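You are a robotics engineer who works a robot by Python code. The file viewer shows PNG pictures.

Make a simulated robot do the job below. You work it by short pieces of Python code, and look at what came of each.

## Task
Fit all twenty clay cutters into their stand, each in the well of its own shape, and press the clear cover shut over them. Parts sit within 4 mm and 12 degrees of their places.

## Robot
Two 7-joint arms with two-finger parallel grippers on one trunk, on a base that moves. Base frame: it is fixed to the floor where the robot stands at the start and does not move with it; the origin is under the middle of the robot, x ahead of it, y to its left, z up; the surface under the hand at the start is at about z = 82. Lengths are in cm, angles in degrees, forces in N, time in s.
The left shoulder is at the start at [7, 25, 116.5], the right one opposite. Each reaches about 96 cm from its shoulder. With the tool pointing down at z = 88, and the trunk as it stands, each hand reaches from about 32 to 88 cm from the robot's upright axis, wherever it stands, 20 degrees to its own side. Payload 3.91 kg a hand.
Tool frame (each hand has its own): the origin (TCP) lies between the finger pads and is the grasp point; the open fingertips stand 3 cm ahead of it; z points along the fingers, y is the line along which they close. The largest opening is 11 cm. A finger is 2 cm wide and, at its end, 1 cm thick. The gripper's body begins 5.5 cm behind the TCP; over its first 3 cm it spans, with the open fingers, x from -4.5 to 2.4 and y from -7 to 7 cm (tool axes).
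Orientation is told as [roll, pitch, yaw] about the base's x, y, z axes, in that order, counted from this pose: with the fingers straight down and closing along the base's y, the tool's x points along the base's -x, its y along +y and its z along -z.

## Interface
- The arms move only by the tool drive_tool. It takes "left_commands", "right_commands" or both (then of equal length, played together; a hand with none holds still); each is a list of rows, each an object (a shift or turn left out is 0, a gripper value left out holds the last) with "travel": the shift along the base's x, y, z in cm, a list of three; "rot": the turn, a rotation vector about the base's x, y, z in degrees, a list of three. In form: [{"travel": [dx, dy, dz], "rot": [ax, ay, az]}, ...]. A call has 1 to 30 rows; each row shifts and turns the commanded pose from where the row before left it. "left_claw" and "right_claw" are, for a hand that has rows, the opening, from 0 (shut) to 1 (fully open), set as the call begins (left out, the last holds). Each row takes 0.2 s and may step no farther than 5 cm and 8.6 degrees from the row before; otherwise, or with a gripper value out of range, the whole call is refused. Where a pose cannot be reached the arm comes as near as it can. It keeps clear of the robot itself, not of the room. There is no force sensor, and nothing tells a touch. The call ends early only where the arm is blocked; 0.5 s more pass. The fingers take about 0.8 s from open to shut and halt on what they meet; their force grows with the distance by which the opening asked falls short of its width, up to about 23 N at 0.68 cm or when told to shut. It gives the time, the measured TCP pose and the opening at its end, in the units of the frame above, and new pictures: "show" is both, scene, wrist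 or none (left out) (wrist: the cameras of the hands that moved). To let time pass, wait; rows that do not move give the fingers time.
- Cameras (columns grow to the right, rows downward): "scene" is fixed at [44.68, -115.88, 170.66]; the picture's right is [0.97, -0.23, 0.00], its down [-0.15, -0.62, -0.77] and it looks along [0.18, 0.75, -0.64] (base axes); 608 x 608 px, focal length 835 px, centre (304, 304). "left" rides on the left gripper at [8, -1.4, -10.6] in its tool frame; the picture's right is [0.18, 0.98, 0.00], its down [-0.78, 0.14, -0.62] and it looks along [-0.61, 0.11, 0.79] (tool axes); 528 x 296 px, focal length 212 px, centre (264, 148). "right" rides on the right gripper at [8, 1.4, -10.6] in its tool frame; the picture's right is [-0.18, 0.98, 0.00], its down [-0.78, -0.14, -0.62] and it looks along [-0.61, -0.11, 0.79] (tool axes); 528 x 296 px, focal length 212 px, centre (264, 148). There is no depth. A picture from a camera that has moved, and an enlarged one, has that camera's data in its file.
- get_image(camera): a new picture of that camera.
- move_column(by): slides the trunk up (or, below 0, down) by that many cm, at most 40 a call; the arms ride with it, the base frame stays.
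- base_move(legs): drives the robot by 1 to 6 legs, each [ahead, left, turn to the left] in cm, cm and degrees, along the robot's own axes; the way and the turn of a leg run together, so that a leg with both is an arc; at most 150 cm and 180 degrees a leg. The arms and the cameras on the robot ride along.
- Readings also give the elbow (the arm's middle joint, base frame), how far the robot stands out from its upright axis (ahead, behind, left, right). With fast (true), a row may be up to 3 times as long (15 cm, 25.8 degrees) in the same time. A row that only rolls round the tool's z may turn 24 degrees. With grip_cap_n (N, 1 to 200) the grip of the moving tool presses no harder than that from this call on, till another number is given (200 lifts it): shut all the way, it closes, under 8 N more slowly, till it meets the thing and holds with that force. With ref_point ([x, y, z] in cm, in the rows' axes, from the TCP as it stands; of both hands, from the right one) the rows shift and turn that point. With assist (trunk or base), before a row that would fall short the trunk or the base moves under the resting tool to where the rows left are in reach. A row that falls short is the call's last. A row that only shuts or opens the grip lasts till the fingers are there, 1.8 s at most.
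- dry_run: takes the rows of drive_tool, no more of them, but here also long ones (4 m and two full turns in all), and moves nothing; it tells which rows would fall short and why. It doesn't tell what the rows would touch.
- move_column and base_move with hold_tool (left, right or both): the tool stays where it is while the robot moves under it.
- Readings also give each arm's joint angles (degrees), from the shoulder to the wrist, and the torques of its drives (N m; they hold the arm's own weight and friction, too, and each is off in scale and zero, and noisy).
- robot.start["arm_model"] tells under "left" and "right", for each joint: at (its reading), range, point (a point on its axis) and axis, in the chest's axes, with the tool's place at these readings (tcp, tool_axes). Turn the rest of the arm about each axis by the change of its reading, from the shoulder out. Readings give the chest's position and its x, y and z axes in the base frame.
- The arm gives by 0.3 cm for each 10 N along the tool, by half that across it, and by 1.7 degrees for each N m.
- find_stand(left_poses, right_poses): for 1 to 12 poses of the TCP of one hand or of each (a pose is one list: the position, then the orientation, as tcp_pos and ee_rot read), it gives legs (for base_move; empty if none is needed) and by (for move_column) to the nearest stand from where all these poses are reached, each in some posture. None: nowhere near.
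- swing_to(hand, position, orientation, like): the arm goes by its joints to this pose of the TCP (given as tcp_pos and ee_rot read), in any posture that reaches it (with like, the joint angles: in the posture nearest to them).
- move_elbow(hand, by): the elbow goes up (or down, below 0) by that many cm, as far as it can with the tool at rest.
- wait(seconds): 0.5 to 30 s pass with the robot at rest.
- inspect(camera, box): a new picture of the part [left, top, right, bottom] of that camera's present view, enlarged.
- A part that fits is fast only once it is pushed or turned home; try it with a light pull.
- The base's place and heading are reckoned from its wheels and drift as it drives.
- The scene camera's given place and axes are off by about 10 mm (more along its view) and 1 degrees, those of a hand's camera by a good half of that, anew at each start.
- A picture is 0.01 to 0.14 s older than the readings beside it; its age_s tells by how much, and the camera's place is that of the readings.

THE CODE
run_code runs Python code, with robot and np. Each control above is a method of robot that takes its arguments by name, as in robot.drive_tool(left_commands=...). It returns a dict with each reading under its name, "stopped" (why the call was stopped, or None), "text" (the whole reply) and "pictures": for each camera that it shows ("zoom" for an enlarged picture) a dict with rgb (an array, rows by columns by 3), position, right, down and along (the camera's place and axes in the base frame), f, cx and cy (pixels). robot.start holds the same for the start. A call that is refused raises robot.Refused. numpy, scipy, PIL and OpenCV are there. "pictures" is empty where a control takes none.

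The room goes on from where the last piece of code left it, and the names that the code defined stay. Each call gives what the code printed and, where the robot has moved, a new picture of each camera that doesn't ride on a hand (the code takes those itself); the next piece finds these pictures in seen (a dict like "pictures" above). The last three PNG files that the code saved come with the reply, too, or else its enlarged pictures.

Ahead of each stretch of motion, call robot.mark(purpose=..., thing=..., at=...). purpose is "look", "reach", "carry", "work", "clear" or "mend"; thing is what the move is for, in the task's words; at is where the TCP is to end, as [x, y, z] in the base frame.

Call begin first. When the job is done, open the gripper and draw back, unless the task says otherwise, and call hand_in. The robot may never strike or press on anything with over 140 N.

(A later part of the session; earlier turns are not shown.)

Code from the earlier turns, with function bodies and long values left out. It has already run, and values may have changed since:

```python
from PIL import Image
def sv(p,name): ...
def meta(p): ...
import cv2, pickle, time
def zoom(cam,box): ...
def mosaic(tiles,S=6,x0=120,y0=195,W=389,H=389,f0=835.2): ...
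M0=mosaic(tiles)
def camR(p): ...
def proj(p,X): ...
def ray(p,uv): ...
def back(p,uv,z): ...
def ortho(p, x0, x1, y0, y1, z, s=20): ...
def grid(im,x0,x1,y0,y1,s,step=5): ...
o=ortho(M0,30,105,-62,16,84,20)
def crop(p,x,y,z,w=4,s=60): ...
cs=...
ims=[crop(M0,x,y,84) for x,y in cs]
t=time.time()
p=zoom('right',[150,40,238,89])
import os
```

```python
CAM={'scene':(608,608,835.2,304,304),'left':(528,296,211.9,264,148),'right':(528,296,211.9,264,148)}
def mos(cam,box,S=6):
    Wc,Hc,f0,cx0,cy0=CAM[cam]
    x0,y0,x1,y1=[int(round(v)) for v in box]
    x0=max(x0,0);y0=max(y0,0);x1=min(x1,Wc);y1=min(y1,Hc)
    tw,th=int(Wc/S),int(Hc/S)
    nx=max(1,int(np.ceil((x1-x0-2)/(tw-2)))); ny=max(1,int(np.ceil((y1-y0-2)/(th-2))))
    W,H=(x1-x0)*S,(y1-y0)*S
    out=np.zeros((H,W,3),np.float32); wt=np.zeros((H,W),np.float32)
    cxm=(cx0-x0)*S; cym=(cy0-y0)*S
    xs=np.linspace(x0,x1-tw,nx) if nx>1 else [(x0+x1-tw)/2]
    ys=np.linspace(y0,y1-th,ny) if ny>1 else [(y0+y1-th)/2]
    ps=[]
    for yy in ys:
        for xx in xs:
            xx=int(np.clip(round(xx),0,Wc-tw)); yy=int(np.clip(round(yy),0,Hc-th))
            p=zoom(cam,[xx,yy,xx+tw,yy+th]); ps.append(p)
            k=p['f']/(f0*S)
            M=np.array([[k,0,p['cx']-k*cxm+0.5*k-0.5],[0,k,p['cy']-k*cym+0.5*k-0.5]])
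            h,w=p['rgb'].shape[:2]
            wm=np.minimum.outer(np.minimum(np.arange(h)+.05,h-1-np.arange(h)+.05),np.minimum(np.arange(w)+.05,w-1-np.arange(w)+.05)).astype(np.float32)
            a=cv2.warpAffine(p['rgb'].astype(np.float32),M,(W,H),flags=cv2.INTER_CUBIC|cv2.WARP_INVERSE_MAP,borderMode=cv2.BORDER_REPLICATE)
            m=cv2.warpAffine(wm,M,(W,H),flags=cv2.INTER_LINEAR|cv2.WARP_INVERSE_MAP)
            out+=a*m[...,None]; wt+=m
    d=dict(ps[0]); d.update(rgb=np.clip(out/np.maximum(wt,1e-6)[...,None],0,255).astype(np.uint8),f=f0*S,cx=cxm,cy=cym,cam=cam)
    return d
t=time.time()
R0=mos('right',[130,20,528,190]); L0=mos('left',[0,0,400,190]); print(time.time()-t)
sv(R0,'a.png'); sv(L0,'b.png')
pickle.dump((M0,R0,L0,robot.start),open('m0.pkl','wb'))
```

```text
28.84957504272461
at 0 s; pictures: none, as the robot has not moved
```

View /workdir/runs/start0/a.png

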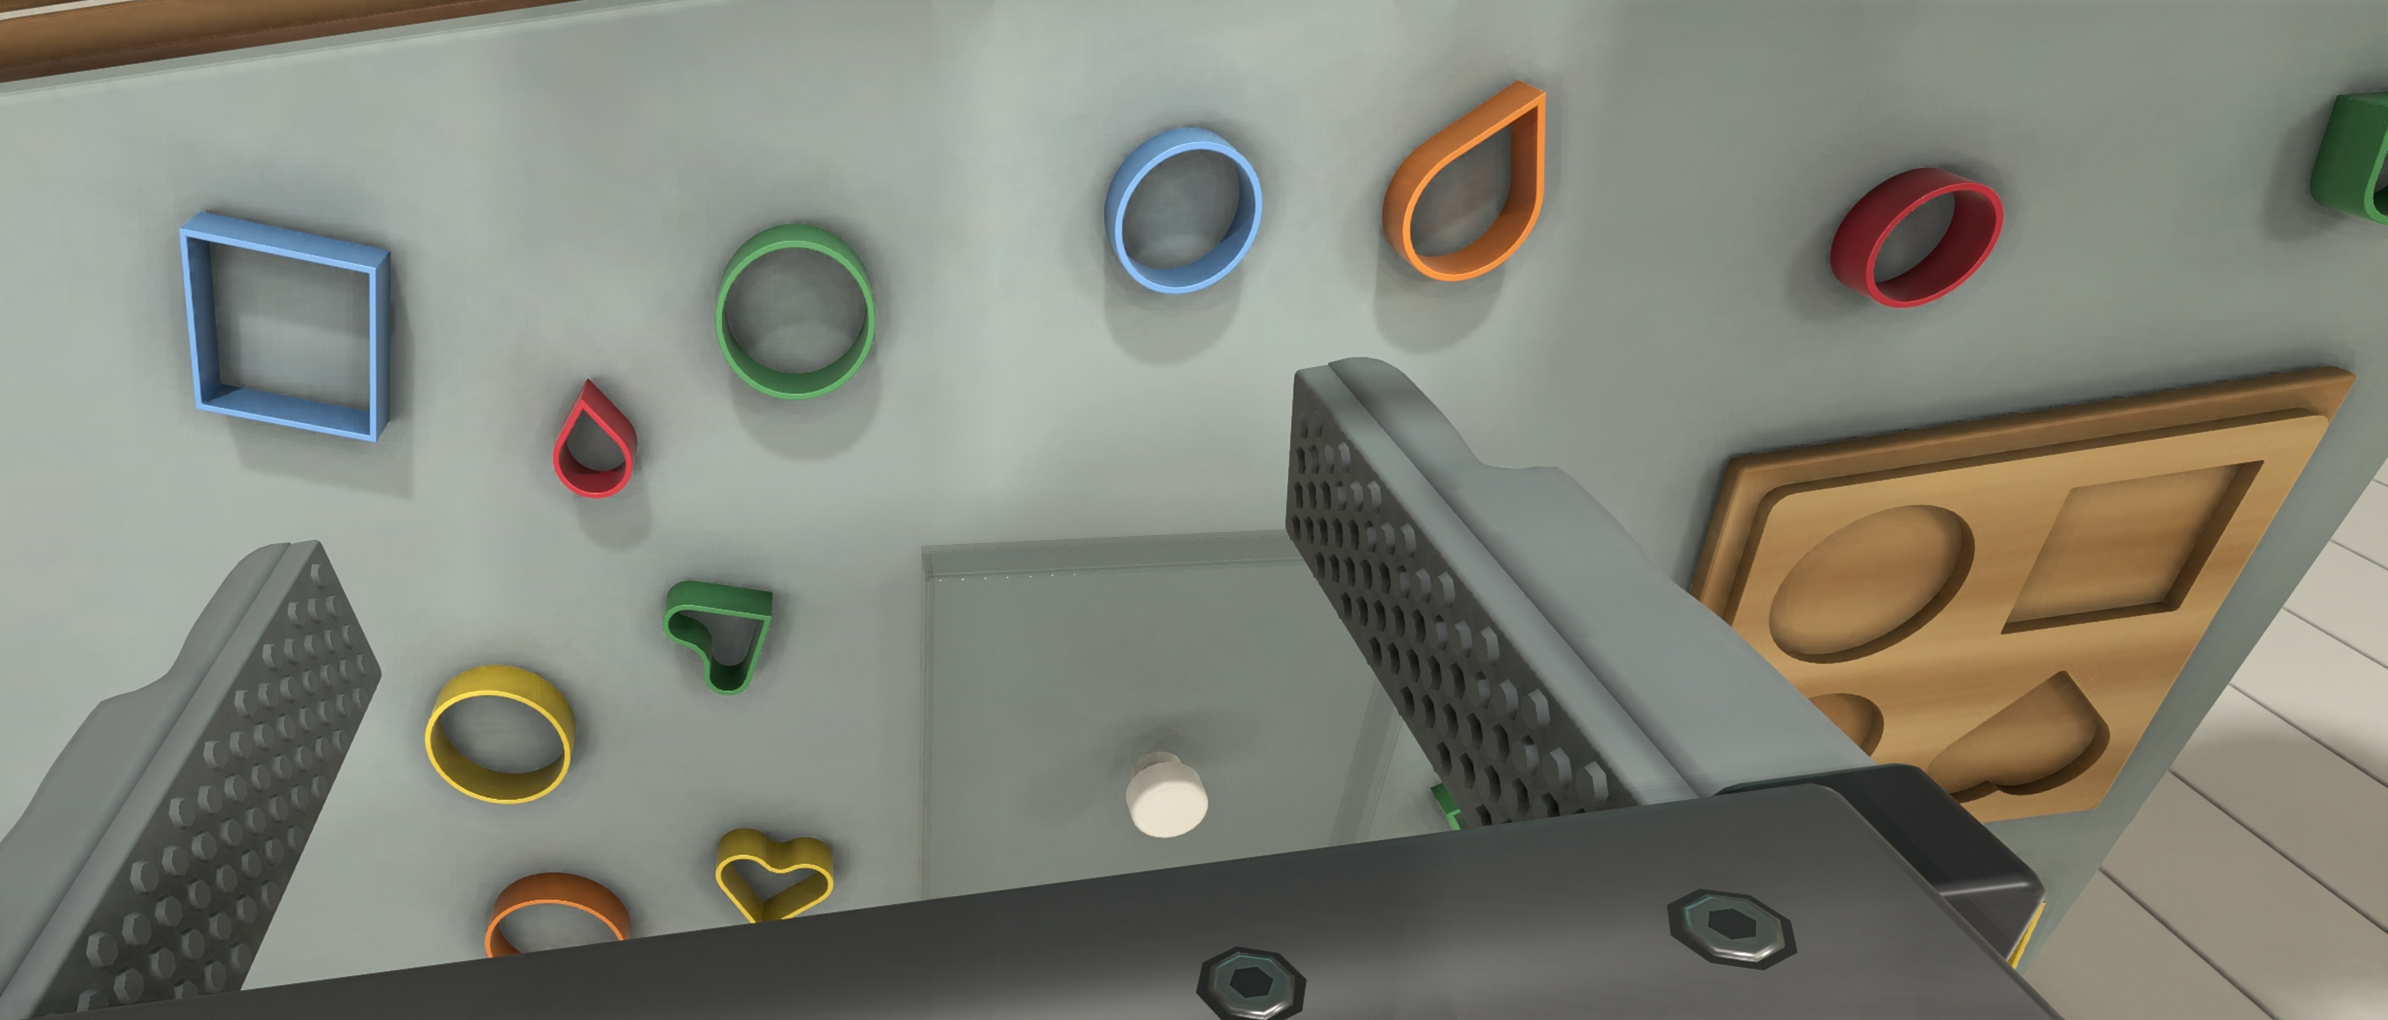

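View /workdir/runs/start0/b.png

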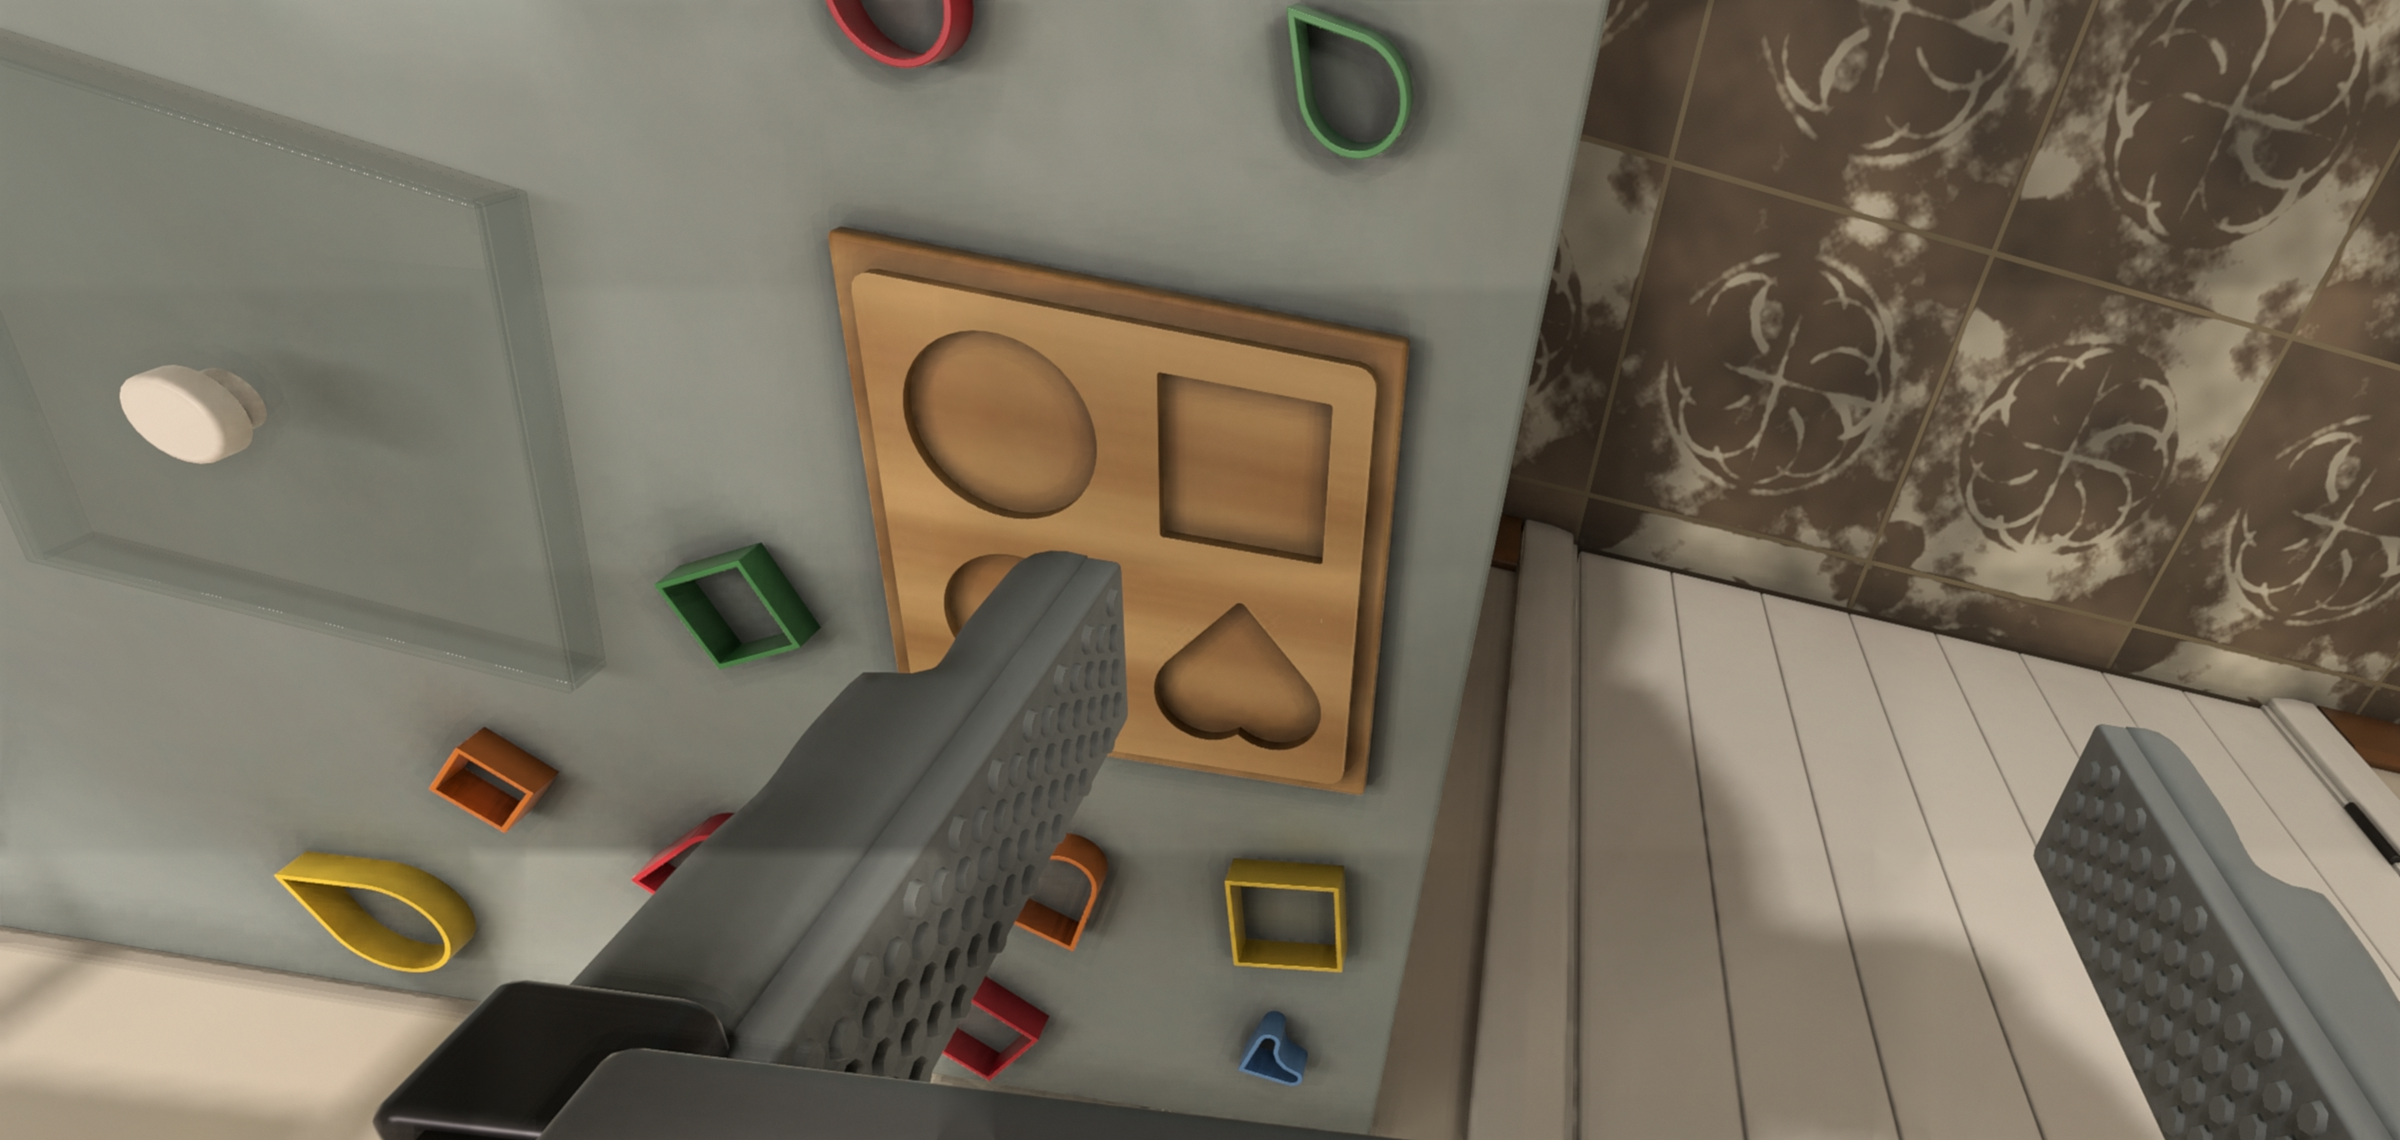

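```python
src=r'''
import numpy as np, cv2
from scipy.spatial.transform import Rotation as Rot
from scipy.optimize import least_squares, minimize
from scipy.ndimage import map_coordinates
def arc(c,r,a0,a1,n):
    a=a0+(a1-a0)*(np.arange(n)+.5)/n; N=np.stack([np.cos(a),np.sin(a)],1); return np.asarray(c)+r*N,N
def seg(a,b,n,m=0.0):
    a=np.asarray(a,float);b=np.asarray(b,float); t=m+(1-2*m)*(np.arange(n)+.5)/n; d=(b-a)/np.linalg.norm(b-a)
    return a+t[:,None]*(b-a),np.tile([d[1],-d[0]],(n,1))
def cat(L): return np.vstack([a for a,b in L]),np.vstack([b for a,b in L])
def outline(kind,d,S,m=0.05):
    if kind=='c': return arc((0,0),S['cR']-d,0,2*np.pi,64)
    if kind in 'sP':
        a=S['sA']-d; c=[(a,-a),(a,a),(-a,a),(-a,-a)]
        return cat([seg(c[i],c[(i+1)%4],16,m) for i in range(4)])
    if kind=='d':
        r=S['dR']-d; al=S['dAl']; T=(r/np.sin(al),0); a0=np.pi/2-al
        return cat([seg(T,(r*np.cos(a0),r*np.sin(a0)),14,m),arc((0,0),r,a0,2*np.pi-a0,40),seg((r*np.cos(a0),-r*np.sin(a0)),T,14,m)])
    if kind=='h':
        r0=S['hR']; c=S['hC']; al=S['hAl']; r=r0-d; a0=np.pi/2-al; T=(c/np.tan(al)+r/np.sin(al),0)
        q=np.sqrt(r0*r0-c*c); b=np.arctan2(c,q)
        if d>0.05: a1=np.pi+b
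        else: a1=np.pi+np.arcsin(min(1,c/r))-0.05
        p,n=arc((-q,0),max(d,0.0),b,-b,6)
        if d<=0.05: p=np.tile([-np.sqrt(r*r-c*c),0],(6,1)); n=n*np.nan
        return cat([seg(T,(r*np.cos(a0),c+r*np.sin(a0)),14,m),arc((0,c),r,a0,a1,18),(p,-n),arc((0,-c),r,-a1,-a0,18),seg((r*np.cos(a0),-c-r*np.sin(a0)),T,14,m)])
def Rz(a): c,s=np.cos(a),np.sin(a); return np.array([[c,-s,0],[s,c,0],[0,0,1]])
def camR(p):
    if 'R' in p: return p['R']
    R=np.array([p['right'],p['down'],p['along']],float); U,_,Vt=np.linalg.svd(R); return U@Vt
def proj(p,X):
    c=(np.asarray(X,float)-p['position'])@camR(p).T
    return np.stack([p['cx']+p['f']*c[...,0]/c[...,2],p['cy']+p['f']*c[...,1]/c[...,2]],-1)
def ray(p,uv):
    uv=np.asarray(uv,float); d=np.stack([(uv[...,0]-p['cx'])/p['f'],(uv[...,1]-p['cy'])/p['f'],np.ones(uv.shape[:-1])],-1)
    return d@camR(p)
def back(p,uv,z):
    d=ray(p,uv); t=(z-p['position'][2])/d[...,2]; return p['position']+d*t[...,None]
def fimg(p):
    if 'F' not in p: p['F']=cv2.GaussianBlur(p['rgb'].astype(np.float32),(0,0),0.7)
    return p['F']
def samp(F,uv):
    uv=np.nan_to_num(np.asarray(uv,np.float32)-0.5,nan=-100); sh=uv.shape[:-1]; u=uv.reshape(-1,2)
    co=[u[:,1],u[:,0]]
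    if F.ndim==2: return map_coordinates(F,co,order=1,mode='nearest').reshape(sh)
    return np.stack([map_coordinates(F[...,i],co,order=1,mode='nearest') for i in range(F.shape[2])],-1).reshape(sh+(-1,))
def inpoly(poly,pts):
    x,y=pts[:,0:1],pts[:,1:2]; a=poly; b=np.roll(poly,-1,0)
    with np.errstate(all='ignore'):
        c=((a[:,1]>y)!=(b[:,1]>y))&(x<(b[:,0]-a[:,0])*(y-a[:,1])/(b[:,1]-a[:,1])+a[:,0])
    return c.sum(1)%2==1
def local_edges(kind,k,S):
    """k 0..4 cutter (origin at its foot), k=-1 well (origin at its floor). rows: ot,it,ob,ib"""
    if k>=0:
        d=k*S['step']; po,no=outline(kind,d,S); pi,ni=outline(kind,d+S['t'],S); h=S['h']
    else:
        po,no=outline(kind,-S['gap'],S); pi,ni=po,no; h=S['wd']
    n=len(po); z=lambda p,v: np.c_[p,np.full(n,v)]
    return np.stack([z(po,h),z(pi,h),z(po,0),z(pi,0)]),np.stack([z(no,0),z(ni,0),z(no,0),z(ni,0)])
def selfvis(P,N,C,well=False):
    """C camera centre in local frame"""
    v=np.isfinite(N[...,0]); h=P[0,0,2]
    for j in (2,3):
        D=C-P[j]; Dh=D[:,:2]/np.linalg.norm(D,axis=1)[:,None]
        f=np.nan_to_num((Dh*N[j,:,:2]).sum(1))
        v[j]&=(f>0.15) if j==2 else (f<-0.15)
        for fr in (0.15,0.3,0.5,0.7,0.85,1.0,1.1):
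            Q=P[j]+D*(fr*h/D[:,2])[:,None]
            v[j]&=(~inpoly(P[0,:,:2],Q[:,:2])) if j==2 else inpoly(P[1,:,:2],Q[:,:2])
    if well: v[0]=False; v[2]=False
    return v
def search(p,X,N,win,thr=3.0,pol=None):
    """X,N world points/normals (n,3). returns found uv, 2d normal, strength"""
    uv=proj(p,X); T=np.cross([0,0,1.],N) if N.shape[-1]==3 else N[:,3:]
    t=proj(p,X+0.01*T)-uv; t/=np.linalg.norm(t,axis=1)[:,None]; n=np.stack([t[:,1],-t[:,0]],1)
    sg=np.sign(((proj(p,X+0.01*N[:,:3])-uv)*n).sum(1)); n*=sg[:,None]
    s=np.arange(-win-1,win+1.01,0.5); F=fimg(p)
    pr=sum(samp(F,uv[:,None]+s[None,:,None]*n[:,None]+o*t[:,None]) for o in (-1.5,0,1.5))/3
    g=(pr[:,2:]-pr[:,:-2]); s=s[1:-1]; G=np.linalg.norm(g,axis=2)
    if pol is not None:
        L=g.sum(2); G=np.where((pol[:,None]*L<0),G*0.1,G)
    pk=(G[:,1:-1]>=G[:,2:])&(G[:,1:-1]>G[:,:-2]); sc=np.where(pk,np.sqrt(G[:,1:-1])*np.exp(-0.5*(s[1:-1]/(0.8*win))**2),0)
    i=sc.argmax(1)+1; r=np.arange(len(X)); a,b,c=G[r,i-1],G[r,i],G[r,i+1]
    off=s[i]+0.25*(a-c)/np.minimum(a-2*b+c,-1e-6)
    H,W=F.shape[:2]; ok=(sc.max(1)>0)&(b>thr)&(uv[:,0]>win+2)&(uv[:,0]<W-win-2)&(uv[:,1]>win+2)&(uv[:,1]<H-win-2)
    return uv+off[:,None]*n,n,np.where(ok,b,0)
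HUE={'r':353,'o':27,'y':50,'g':128,'b':213}
def like(p,col):
    key='L'+col
    if key not in p:
        hsv=cv2.cvtColor(fimg(p)/255,cv2.COLOR_RGB2HSV); dh=(hsv[...,0]-HUE[col]+180)%360-180
        w={'r':12,'o':7,'y':8,'g':25,'b':15}[col]; smin={'r':.4,'o':.55,'y':.45,'g':.22,'b':.22}[col]
        p[key]=(np.exp(-0.5*(dh/w)**4)*np.clip((hsv[...,1]-smin)/0.1,0,1)*hsv[...,2]**2).astype(np.float32)
    return p[key]
def coarse(p,o,S,rng=0.5,dyaw=8,R=None):
    """grid search of the rim's mid line; o has kind,k,col,pos,yaw"""
    m,_=outline(o['kind'],o['k']*S['step']+S['t']/2,S); m=np.c_[m,np.full(len(m),S['h'])]; L=like(p,o['col'])
    best=(-1,); pos=np.array(o['pos'],float); yaw=o['yaw']
    for rg,dy,n in ((rng,dyaw,int(rng/0.06)+1),(0.06,2,3)):
        g=np.linspace(-rg,rg,2*n+1); D=np.stack(np.meshgrid(g,g,[0]),-1).reshape(-1,3)
        for a in ([0] if o['kind']=='c' else np.radians(np.linspace(-dy,dy,2*int(np.ceil(dy/2)) +3))):
            sc=samp(L,proj(p,pos+D[:,None]+(m@Rz(yaw+a).T)[None])).mean(1); i=sc.argmax()
            if sc[i]>best[0]: best=(sc[i],pos+D[i],yaw+a)
        pos,yaw=best[1],best[2]
    return best
def objR(o): return o['R'] if 'R' in o else Rz(o['yaw'])
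def match(p,o,S,win,rows=(0,1,2,3),vis=None):
    P,N=local_edges(o['kind'],o['k'],S); R=objR(o); C=R.T@(p['position']-o['pos'])
    v=selfvis(P,N,C,o['k']<0)
    for j in range(4):
        if j not in rows: v[j]=False
    X=P@R.T+o['pos']; Nw=N@R.T
    f=np.nan_to_num(((C-P)*N).sum(2)/np.linalg.norm(C-P,axis=2)); pol=np.zeros(v.shape)
    if o['k']>=0: pol[0][f[0]>0.1]=-1; pol[1][f[1]<-0.1]=1
    else: pol[1]=1
    idx=np.flatnonzero(v.ravel()); X=X.reshape(-1,3)[idx]; Nw=Nw.reshape(-1,3)[idx]; pol=pol.ravel()[idx]
    if vis is not None:
        k=vis(X); idx,X,Nw,pol=idx[k],X[k],Nw[k],pol[k]
    if len(idx)==0: return idx,np.zeros((0,2)),np.zeros((0,2))
    uv,n,g=search(p,X,Nw,win,pol=pol); k=g>0
    return idx[k],uv[k],n[k]
def draw(p,objs,S,box=None,sc=2,pts=None):
    H,W=p['rgb'].shape[:2]; b=[0,0,W,H] if box is None else [int(v) for v in box]
    b=[max(b[0],0),max(b[1],0),min(b[2],W),min(b[3],H)]
    im=cv2.resize(p['rgb'][b[1]:b[3],b[0]:b[2]],None,fx=sc,fy=sc,interpolation=cv2.INTER_CUBIC)
    def dots(uv,col):
        for u in (uv-b[:2])*sc-0.5:
            if np.all(np.abs(u)<1e4): cv2.circle(im,(int(u[0]*16),int(u[1]*16)),14,col,-1,cv2.LINE_AA,4)
    for o in objs:
        P,N=local_edges(o['kind'],o['k'],S); R=objR(o); v=selfvis(P,N,R.T@(p['position']-o['pos']),o['k']<0)
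        if 'rows' in o:
            for j in range(4):
                if j not in o['rows']: v[j]=False
        dots(proj(p,P[v]@R.T+o['pos']),o.get('dc',(255,255,255)))
    if pts is not None: dots(np.asarray(pts),(255,0,255))
    return im
'''
open('lib.py','w').write(src); exec(src)
S=dict(cR=2.86,sA=2.56,dR=2.37,dAl=np.radians(36),hR=1.67,hC=1.23,hAl=np.radians(42),step=0.3,t=0.18,h=1.6,gap=0.13,wd=0.65)
def ang(a,b): return np.arctan2(b[1]-a[1],b[0]-a[0])
O={}
def add(kind,k,col,xy,yaw): O[kind+str(k)]=dict(kind=kind,k=k,col=col,pos=np.array([xy[0],xy[1],84-1.6]),yaw=yaw)
for k,(c,xy) in enumerate([('o',(69.5,-51.9)),('y',(59.2,-50.9)),('g',(46.1,-37.5)),('b',(45.2,-26.6)),('r',(49.5,-6.5))]): add('c',k,c,xy,0.)
for k,(c,xy,a) in enumerate([('b',(44,-52.1),-22),('y',(79.9,4.7),5),('r',(88.8,-8.8),-38),('g',(69.2,-14.9),25),('o',(78.6,-26),-38)]): add('s',k,c,xy,np.radians(a))
for k,(c,a,b) in enumerate([('y',(86.8,-32.45),(84.6,-35.65)),('b',(82.3,-49.2),(79.65,-46.8)),('o',(46.4,-19.05),(43.7,-17.6)),('g',(49.6,5.8),(47.9,3.95)),('r',(49.15,-44.35),(47.15,-44.2))]): add('d',k,c,a,ang(a,b))
for k,(c,a,b) in enumerate([('r',(82.15,-17.55),(82.2,-21.45)),('o',(79.6,-5.4),(82.85,-4.15)),('y',(67.25,-42.45),(70.05,-43.6)),('g',(56.45,-42.55),(55.5,-40.2)),('b',(87.9,4.7),(88.8,2.85))]): add('h',k,c,a,ang(a,b))
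for n,o in O.items():
    b=coarse(M0,o,S,0.3,6); print(n,round(float(b[0]),2),(b[1]-o['pos']).round(2),np.degrees(b[2]-o['yaw']).round(1)); o['pos'],o['yaw']=b[1],b[2]
def sheet(p,objs,S,w=150,sc=1.3,nc=5):
    ims=[]
    for o in objs:
        c=proj(p,o['pos']+[0,0,0.8]); im=draw(p,[o],S,[c[0]-w,c[1]-w,c[0]+w,c[1]+w],sc); z=np.zeros((int(2*w*sc)+3,int(2*w*sc)+3,3),np.uint8); z[:im.shape[0],:im.shape[1]]=im; ims.append(z)
    while len(ims)%nc: ims.append(ims[0]*0)
    return np.vstack([np.hstack(ims[i:i+nc]) for i in range(0,len(ims),nc)])
Image.fromarray(sheet(M0,list(O.values()),S)).save('a.png')
```

```text
c0 0.76 [ 0.  -0.1  0. ] 0.0
c1 0.82 [0. 0. 0.] 0.0
c2 0.41 [-0.07 -0.07  0.  ] 0.0
c3 0.75 [-0.02  0.    0.  ] 0.0
c4 0.41 [ 0.03 -0.03  0.  ] 0.0
s0 0.77 [-0.02  0.08  0.  ] 0.0
s1 0.5 [0.03 0.   0.  ] 0.0
s2 0.33 [ 0.1  -0.08  0.  ] 0.0
s3 0.23 [0.02 0.02 0.  ] 0.0
s4 0.61 [0.07 0.   0.  ] 0.0
d0 0.74 [0.02 0.07 0.  ] 0.0
d1 0.69 [-0.07  0.03  0.  ] 0.0
d2 0.8 [-0.03 -0.03  0.  ] -0.5
d3 0.23 [ 0.   -0.03  0.  ] -0.5
d4 0.66 [-0.02 -0.05  0.  ] -3.0
h0 0.39 [ 0.   -0.05  0.  ] 0.0
h1 0.49 [ 0.05 -0.07  0.  ] 1.5
h2 0.75 [0. 0. 0.] 0.0
h3 0.33 [-0.02 -0.02  0.  ] -1.0
h4 0.38 [0. 0. 0.] 1.0
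at 0 s; pictures: a.png
```

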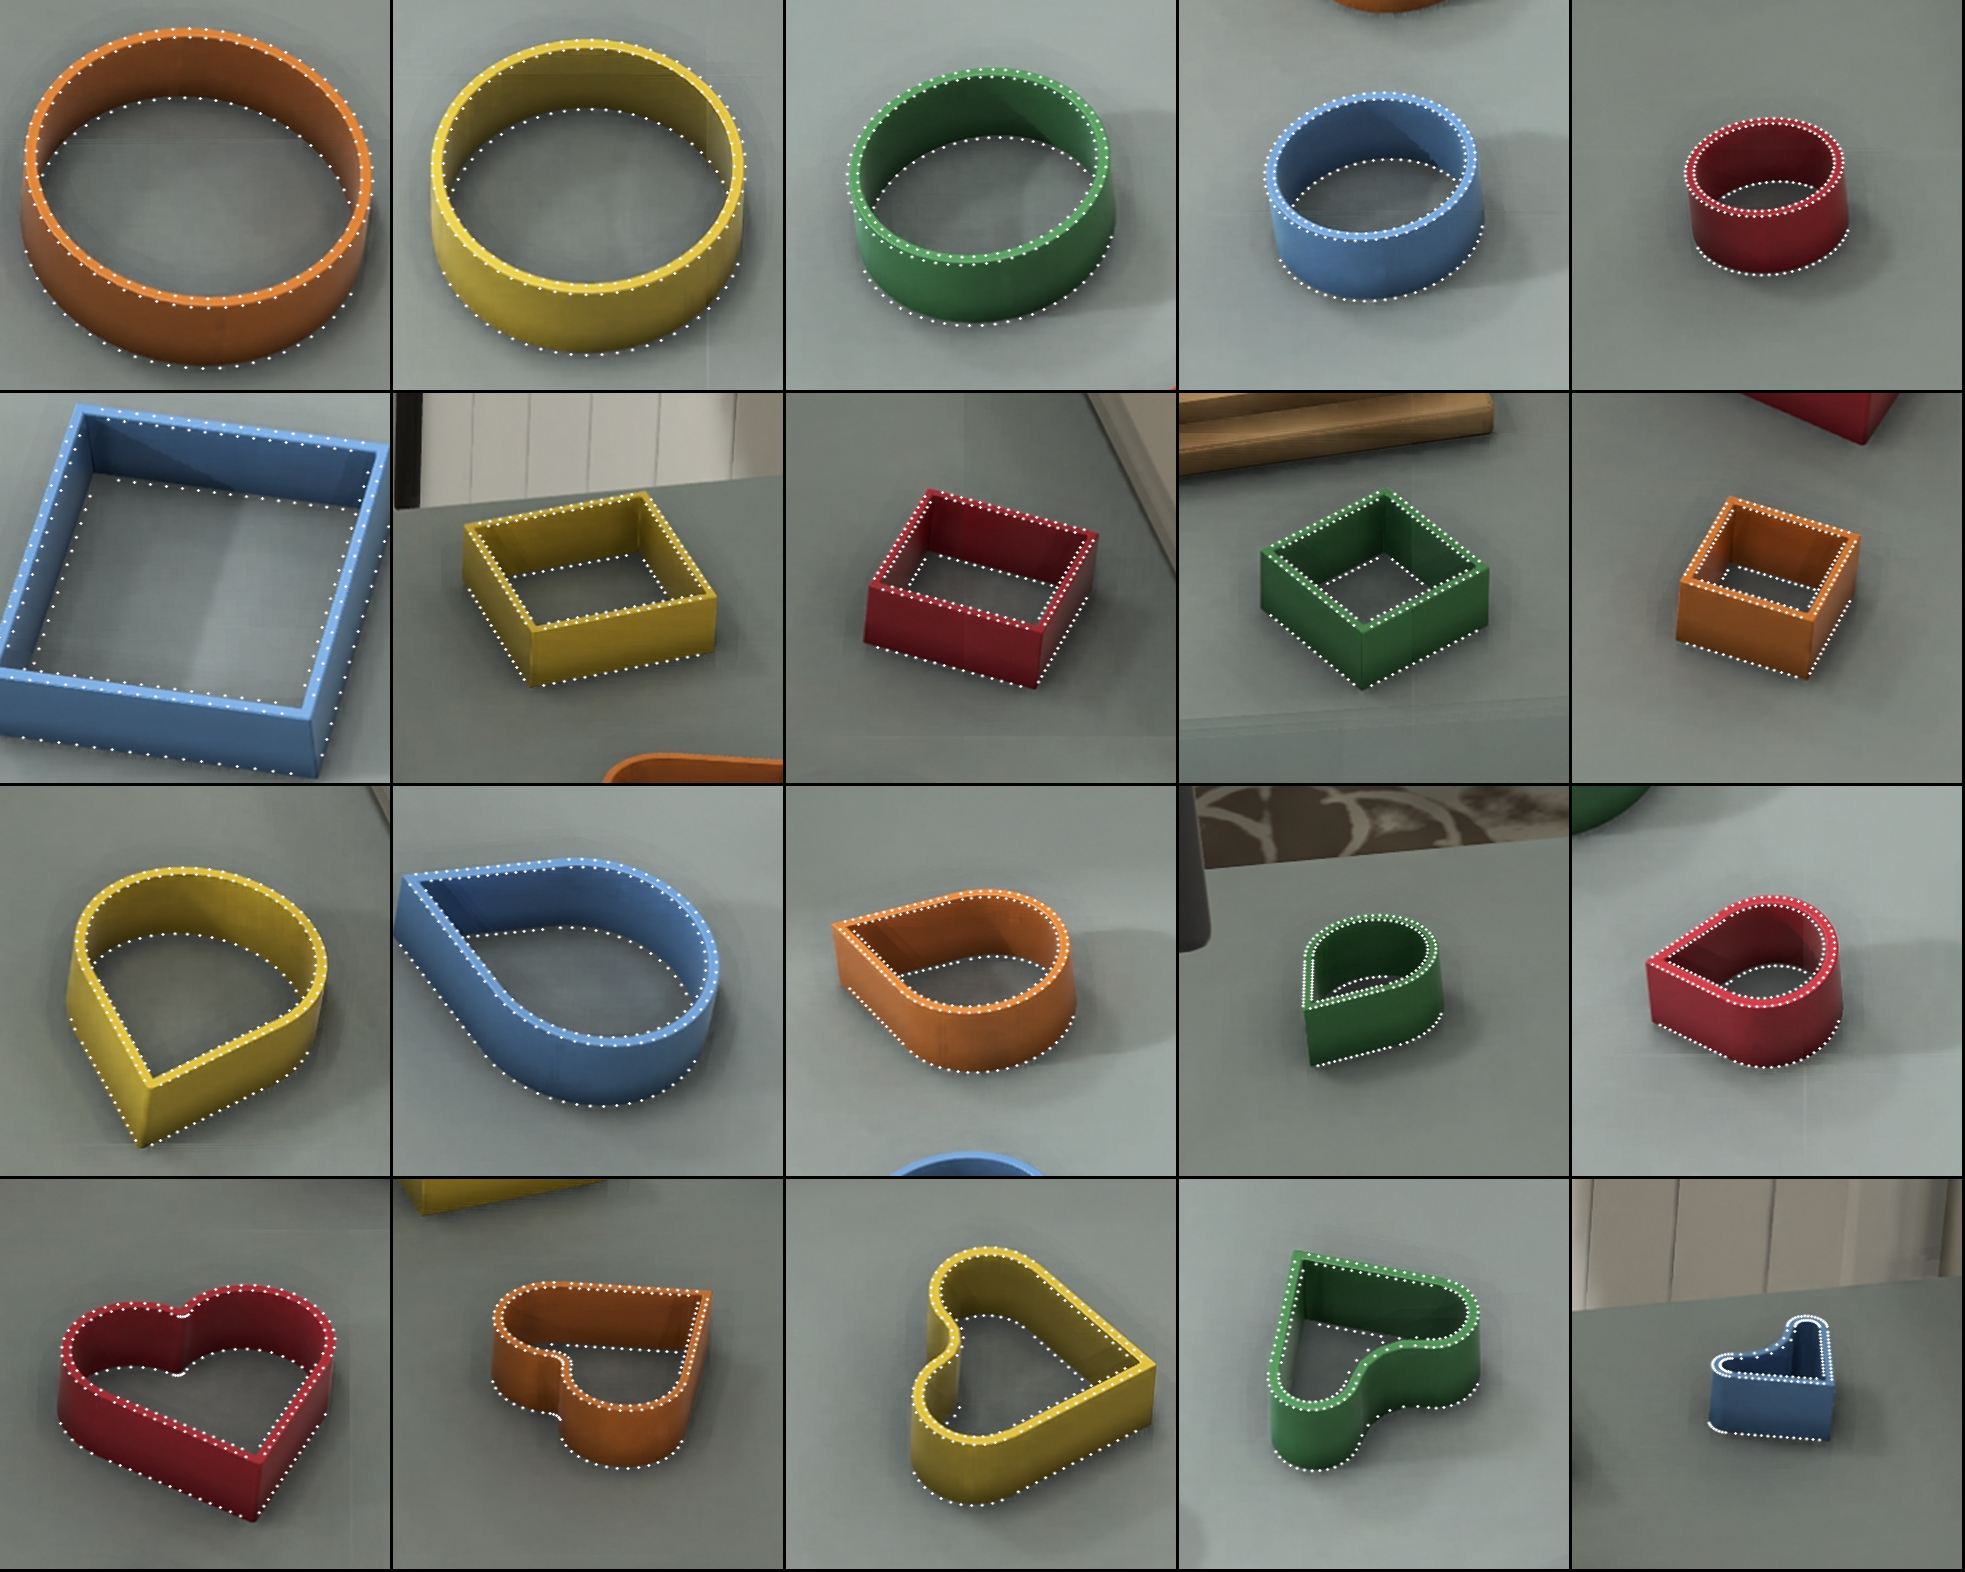

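```python
TOOL0=np.diag([-1.,1,-1])
def toolR(e): return Rot.from_euler('xyz',e,degrees=True).as_matrix()@TOOL0
st=robot.start
HE0={}
for h,p in (('left',L0),('right',R0)):
    Rt=toolR(st[h+'_ee_rot']); print(h,(Rt.T@(p['position']-st[h+'_tcp_pos'])).round(3)); print((camR(p)@Rt).round(4))
    p['tp']=np.array(st[h+'_tcp_pos']); p['tR']=Rt; p['gw']=st[h+'_grip_width']
WL={'c':dict(kind='c',k=-1,pos=np.array([60.75,-4.7,83.35]),yaw=0.),'s':dict(kind='s',k=-1,pos=np.array([60.78,2.9,83.35]),yaw=np.radians(-1)),
    'h':dict(kind='h',k=-1,pos=np.array([69.45,2.75,83.35]),yaw=np.radians(179)),'d':dict(kind='d',k=-1,pos=np.array([67.55,-4.82,83.35]),yaw=np.radians(-1))}
use={'right':['s0','d4','c2','c3','d2','c4','c1','h3'],'left':['d3','s3','s4','d0','s1','h4']}
for h,p in (('left',L0),('right',R0)):
    X=[];U=[]
    for n in use[h]:
        o=O[n]; b=coarse(p,o,S,2.6,2); print(h,n,round(float(b[0]),2),(b[1]-o['pos']).round(2))
        X.append(o['pos']+[0,0,1.6]); U.append(proj(p,b[1]+[0,0,1.6]))
    p['XU']=(np.array(X),np.array(U))
ims=[]
for h,p,pts in (('right',R0,[(319,541),(381,675),(1296,372),(1286,530)]),('left',L0,[(1120,565),(1127,715),(2100,726),(2035,856)])):
    Xf=np.array([[1,-p['gw']/2,3],[-1,-p['gw']/2,3],[1,p['gw']/2,3],[-1,p['gw']/2,3]]); print(proj(p,Xf@p['tR'].T+p['tp']).round(0))
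    ims.append(np.hstack([draw(p,[],S,[u-60,v-60,u+60,v+60],4,pts=[(u,v)]) for u,v in pts]))
Image.fromarray(np.vstack(ims)).save('a.png')
```

```text
left [  8.057  -1.343 -10.697]
[[ 0.1782  0.984   0.0041]
 [-0.7737  0.1427 -0.6173]
 [-0.608   0.1068  0.7868]]
right [  7.901   1.486 -10.616]
[[-1.760e-01  9.844e-01 -6.000e-04]
 [-7.755e-01 -1.390e-01 -6.159e-01]
 [-6.064e-01 -1.079e-01  7.878e-01]]
left d3 0.27 [1.73 1.   0.  ]
left s3 0.2 [1.69 1.12 0.  ]
left s4 0.61 [1.73 1.14 0.  ]
left d0 0.74 [1.77 1.12 0.  ]
left s1 0.37 [1.85 1.3  0.  ]
left h4 0.29 [1.93 1.38 0.  ]
right s0 0.88 [0.59 1.52 0.  ]
right d4 0.73 [0.53 1.46 0.  ]
right c2 0.44 [0.63 1.34 0.  ]
right c3 0.9 [0.65 1.14 0.  ]
right d2 0.9 [0.61 1.02 0.  ]
right c4 0.46 [0.59 0.83 0.  ]
right c1 0.72 [0.24 1.71 0.  ]
right h3 0.32 [0.37 1.48 0.  ]
[[ 343.  601.]
 [ 402.  730.]
 [1258.  452.]
 [1252.  602.]]
[[1124.  576.]
 [1131.  724.]
 [2029.  726.]
 [1971.  853.]]
at 0 s; pictures: a.png
```

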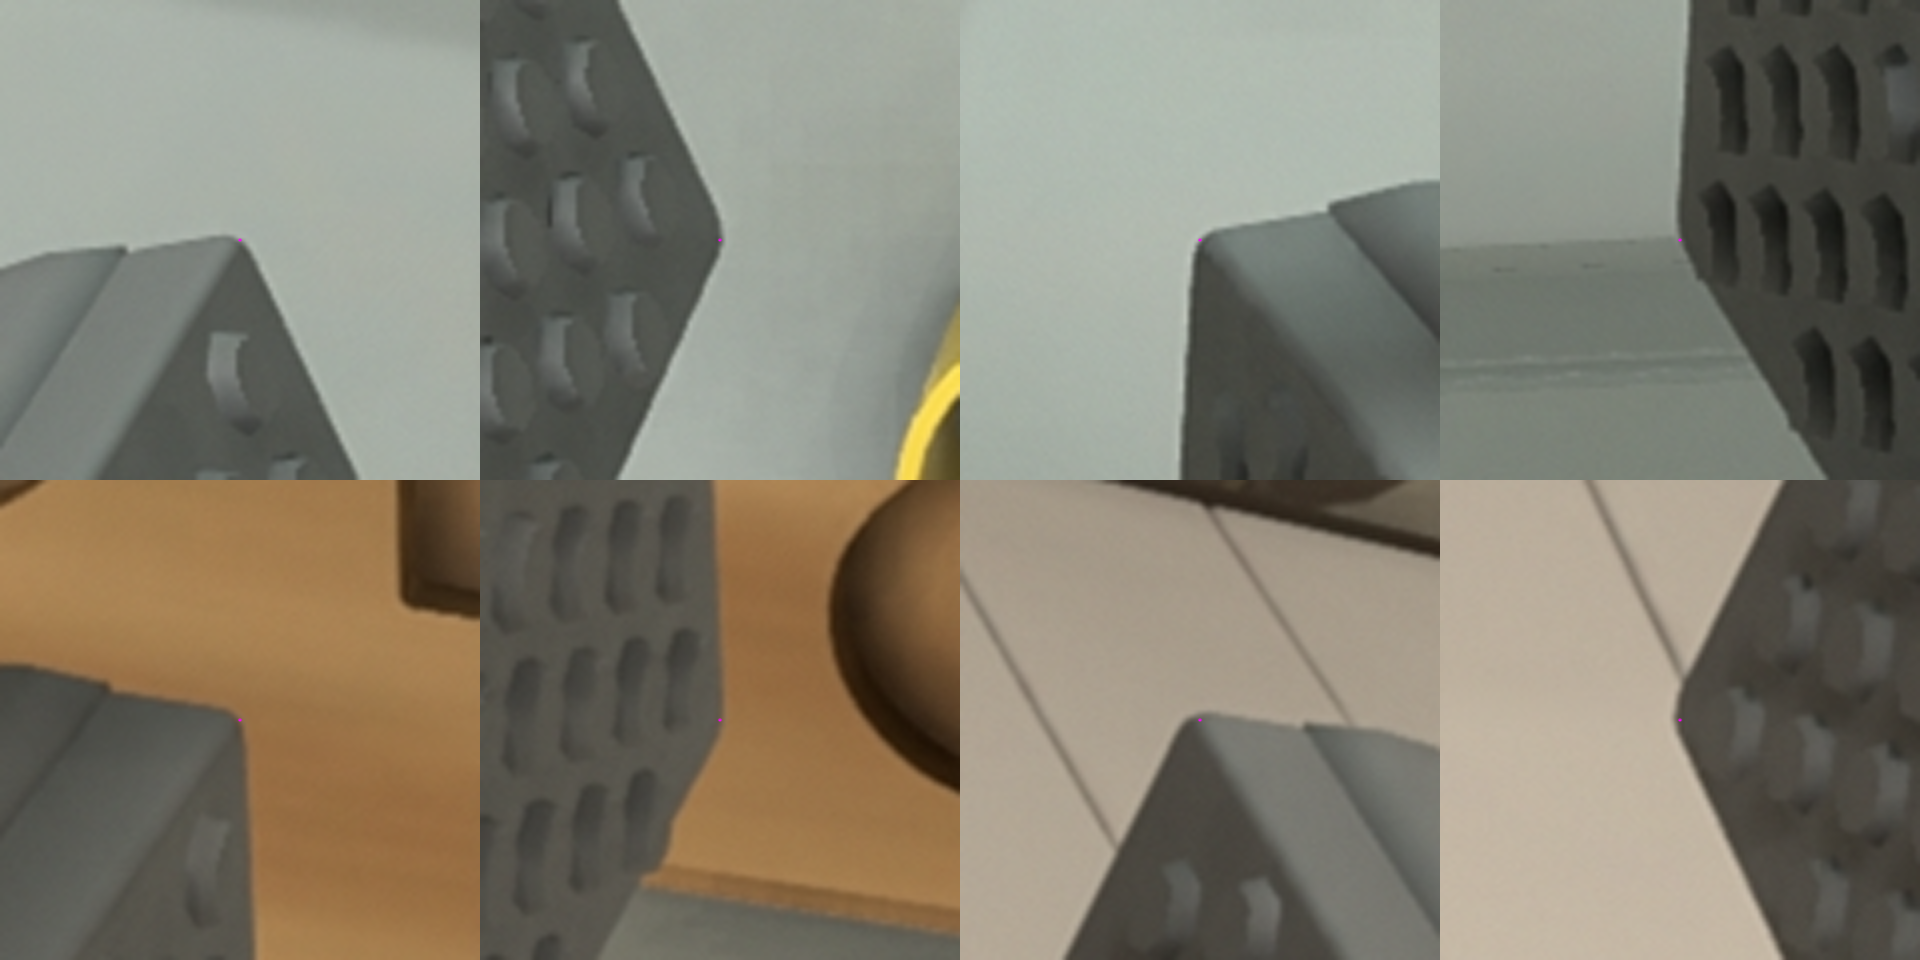

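```python
SR=mos('scene',[70,190,170,350]); SL=mos('scene',[120,0,220,110])
ims=[]
for h,p,q in (('right',R0,SR),('left',L0,SL)):
    Xf=np.array([[x,y*(p['gw']/2+t),z] for x in (1,-1) for y in (1,-1) for t in (0,1) for z in (3,)]+[[0,0,0]]); 
    uv=proj(q,Xf@p['tR'].T+p['tp']); print(uv.round(0))
    Image.fromarray(draw(q,[],S,None,2,pts=uv)).save(h+'.png')
```

```text
[[324. 536.]
 [320. 507.]
 [362. 877.]
 [366. 911.]
 [420. 522.]
 [416. 494.]
 [466. 861.]
 [471. 895.]
 [373. 576.]]
[[277. 420.]
 [274. 405.]
 [322. 593.]
 [327. 609.]
 [349. 413.]
 [345. 399.]
 [398. 585.]
 [403. 602.]
 [326. 395.]]
at 0 s; pictures: right.png, left.png
```

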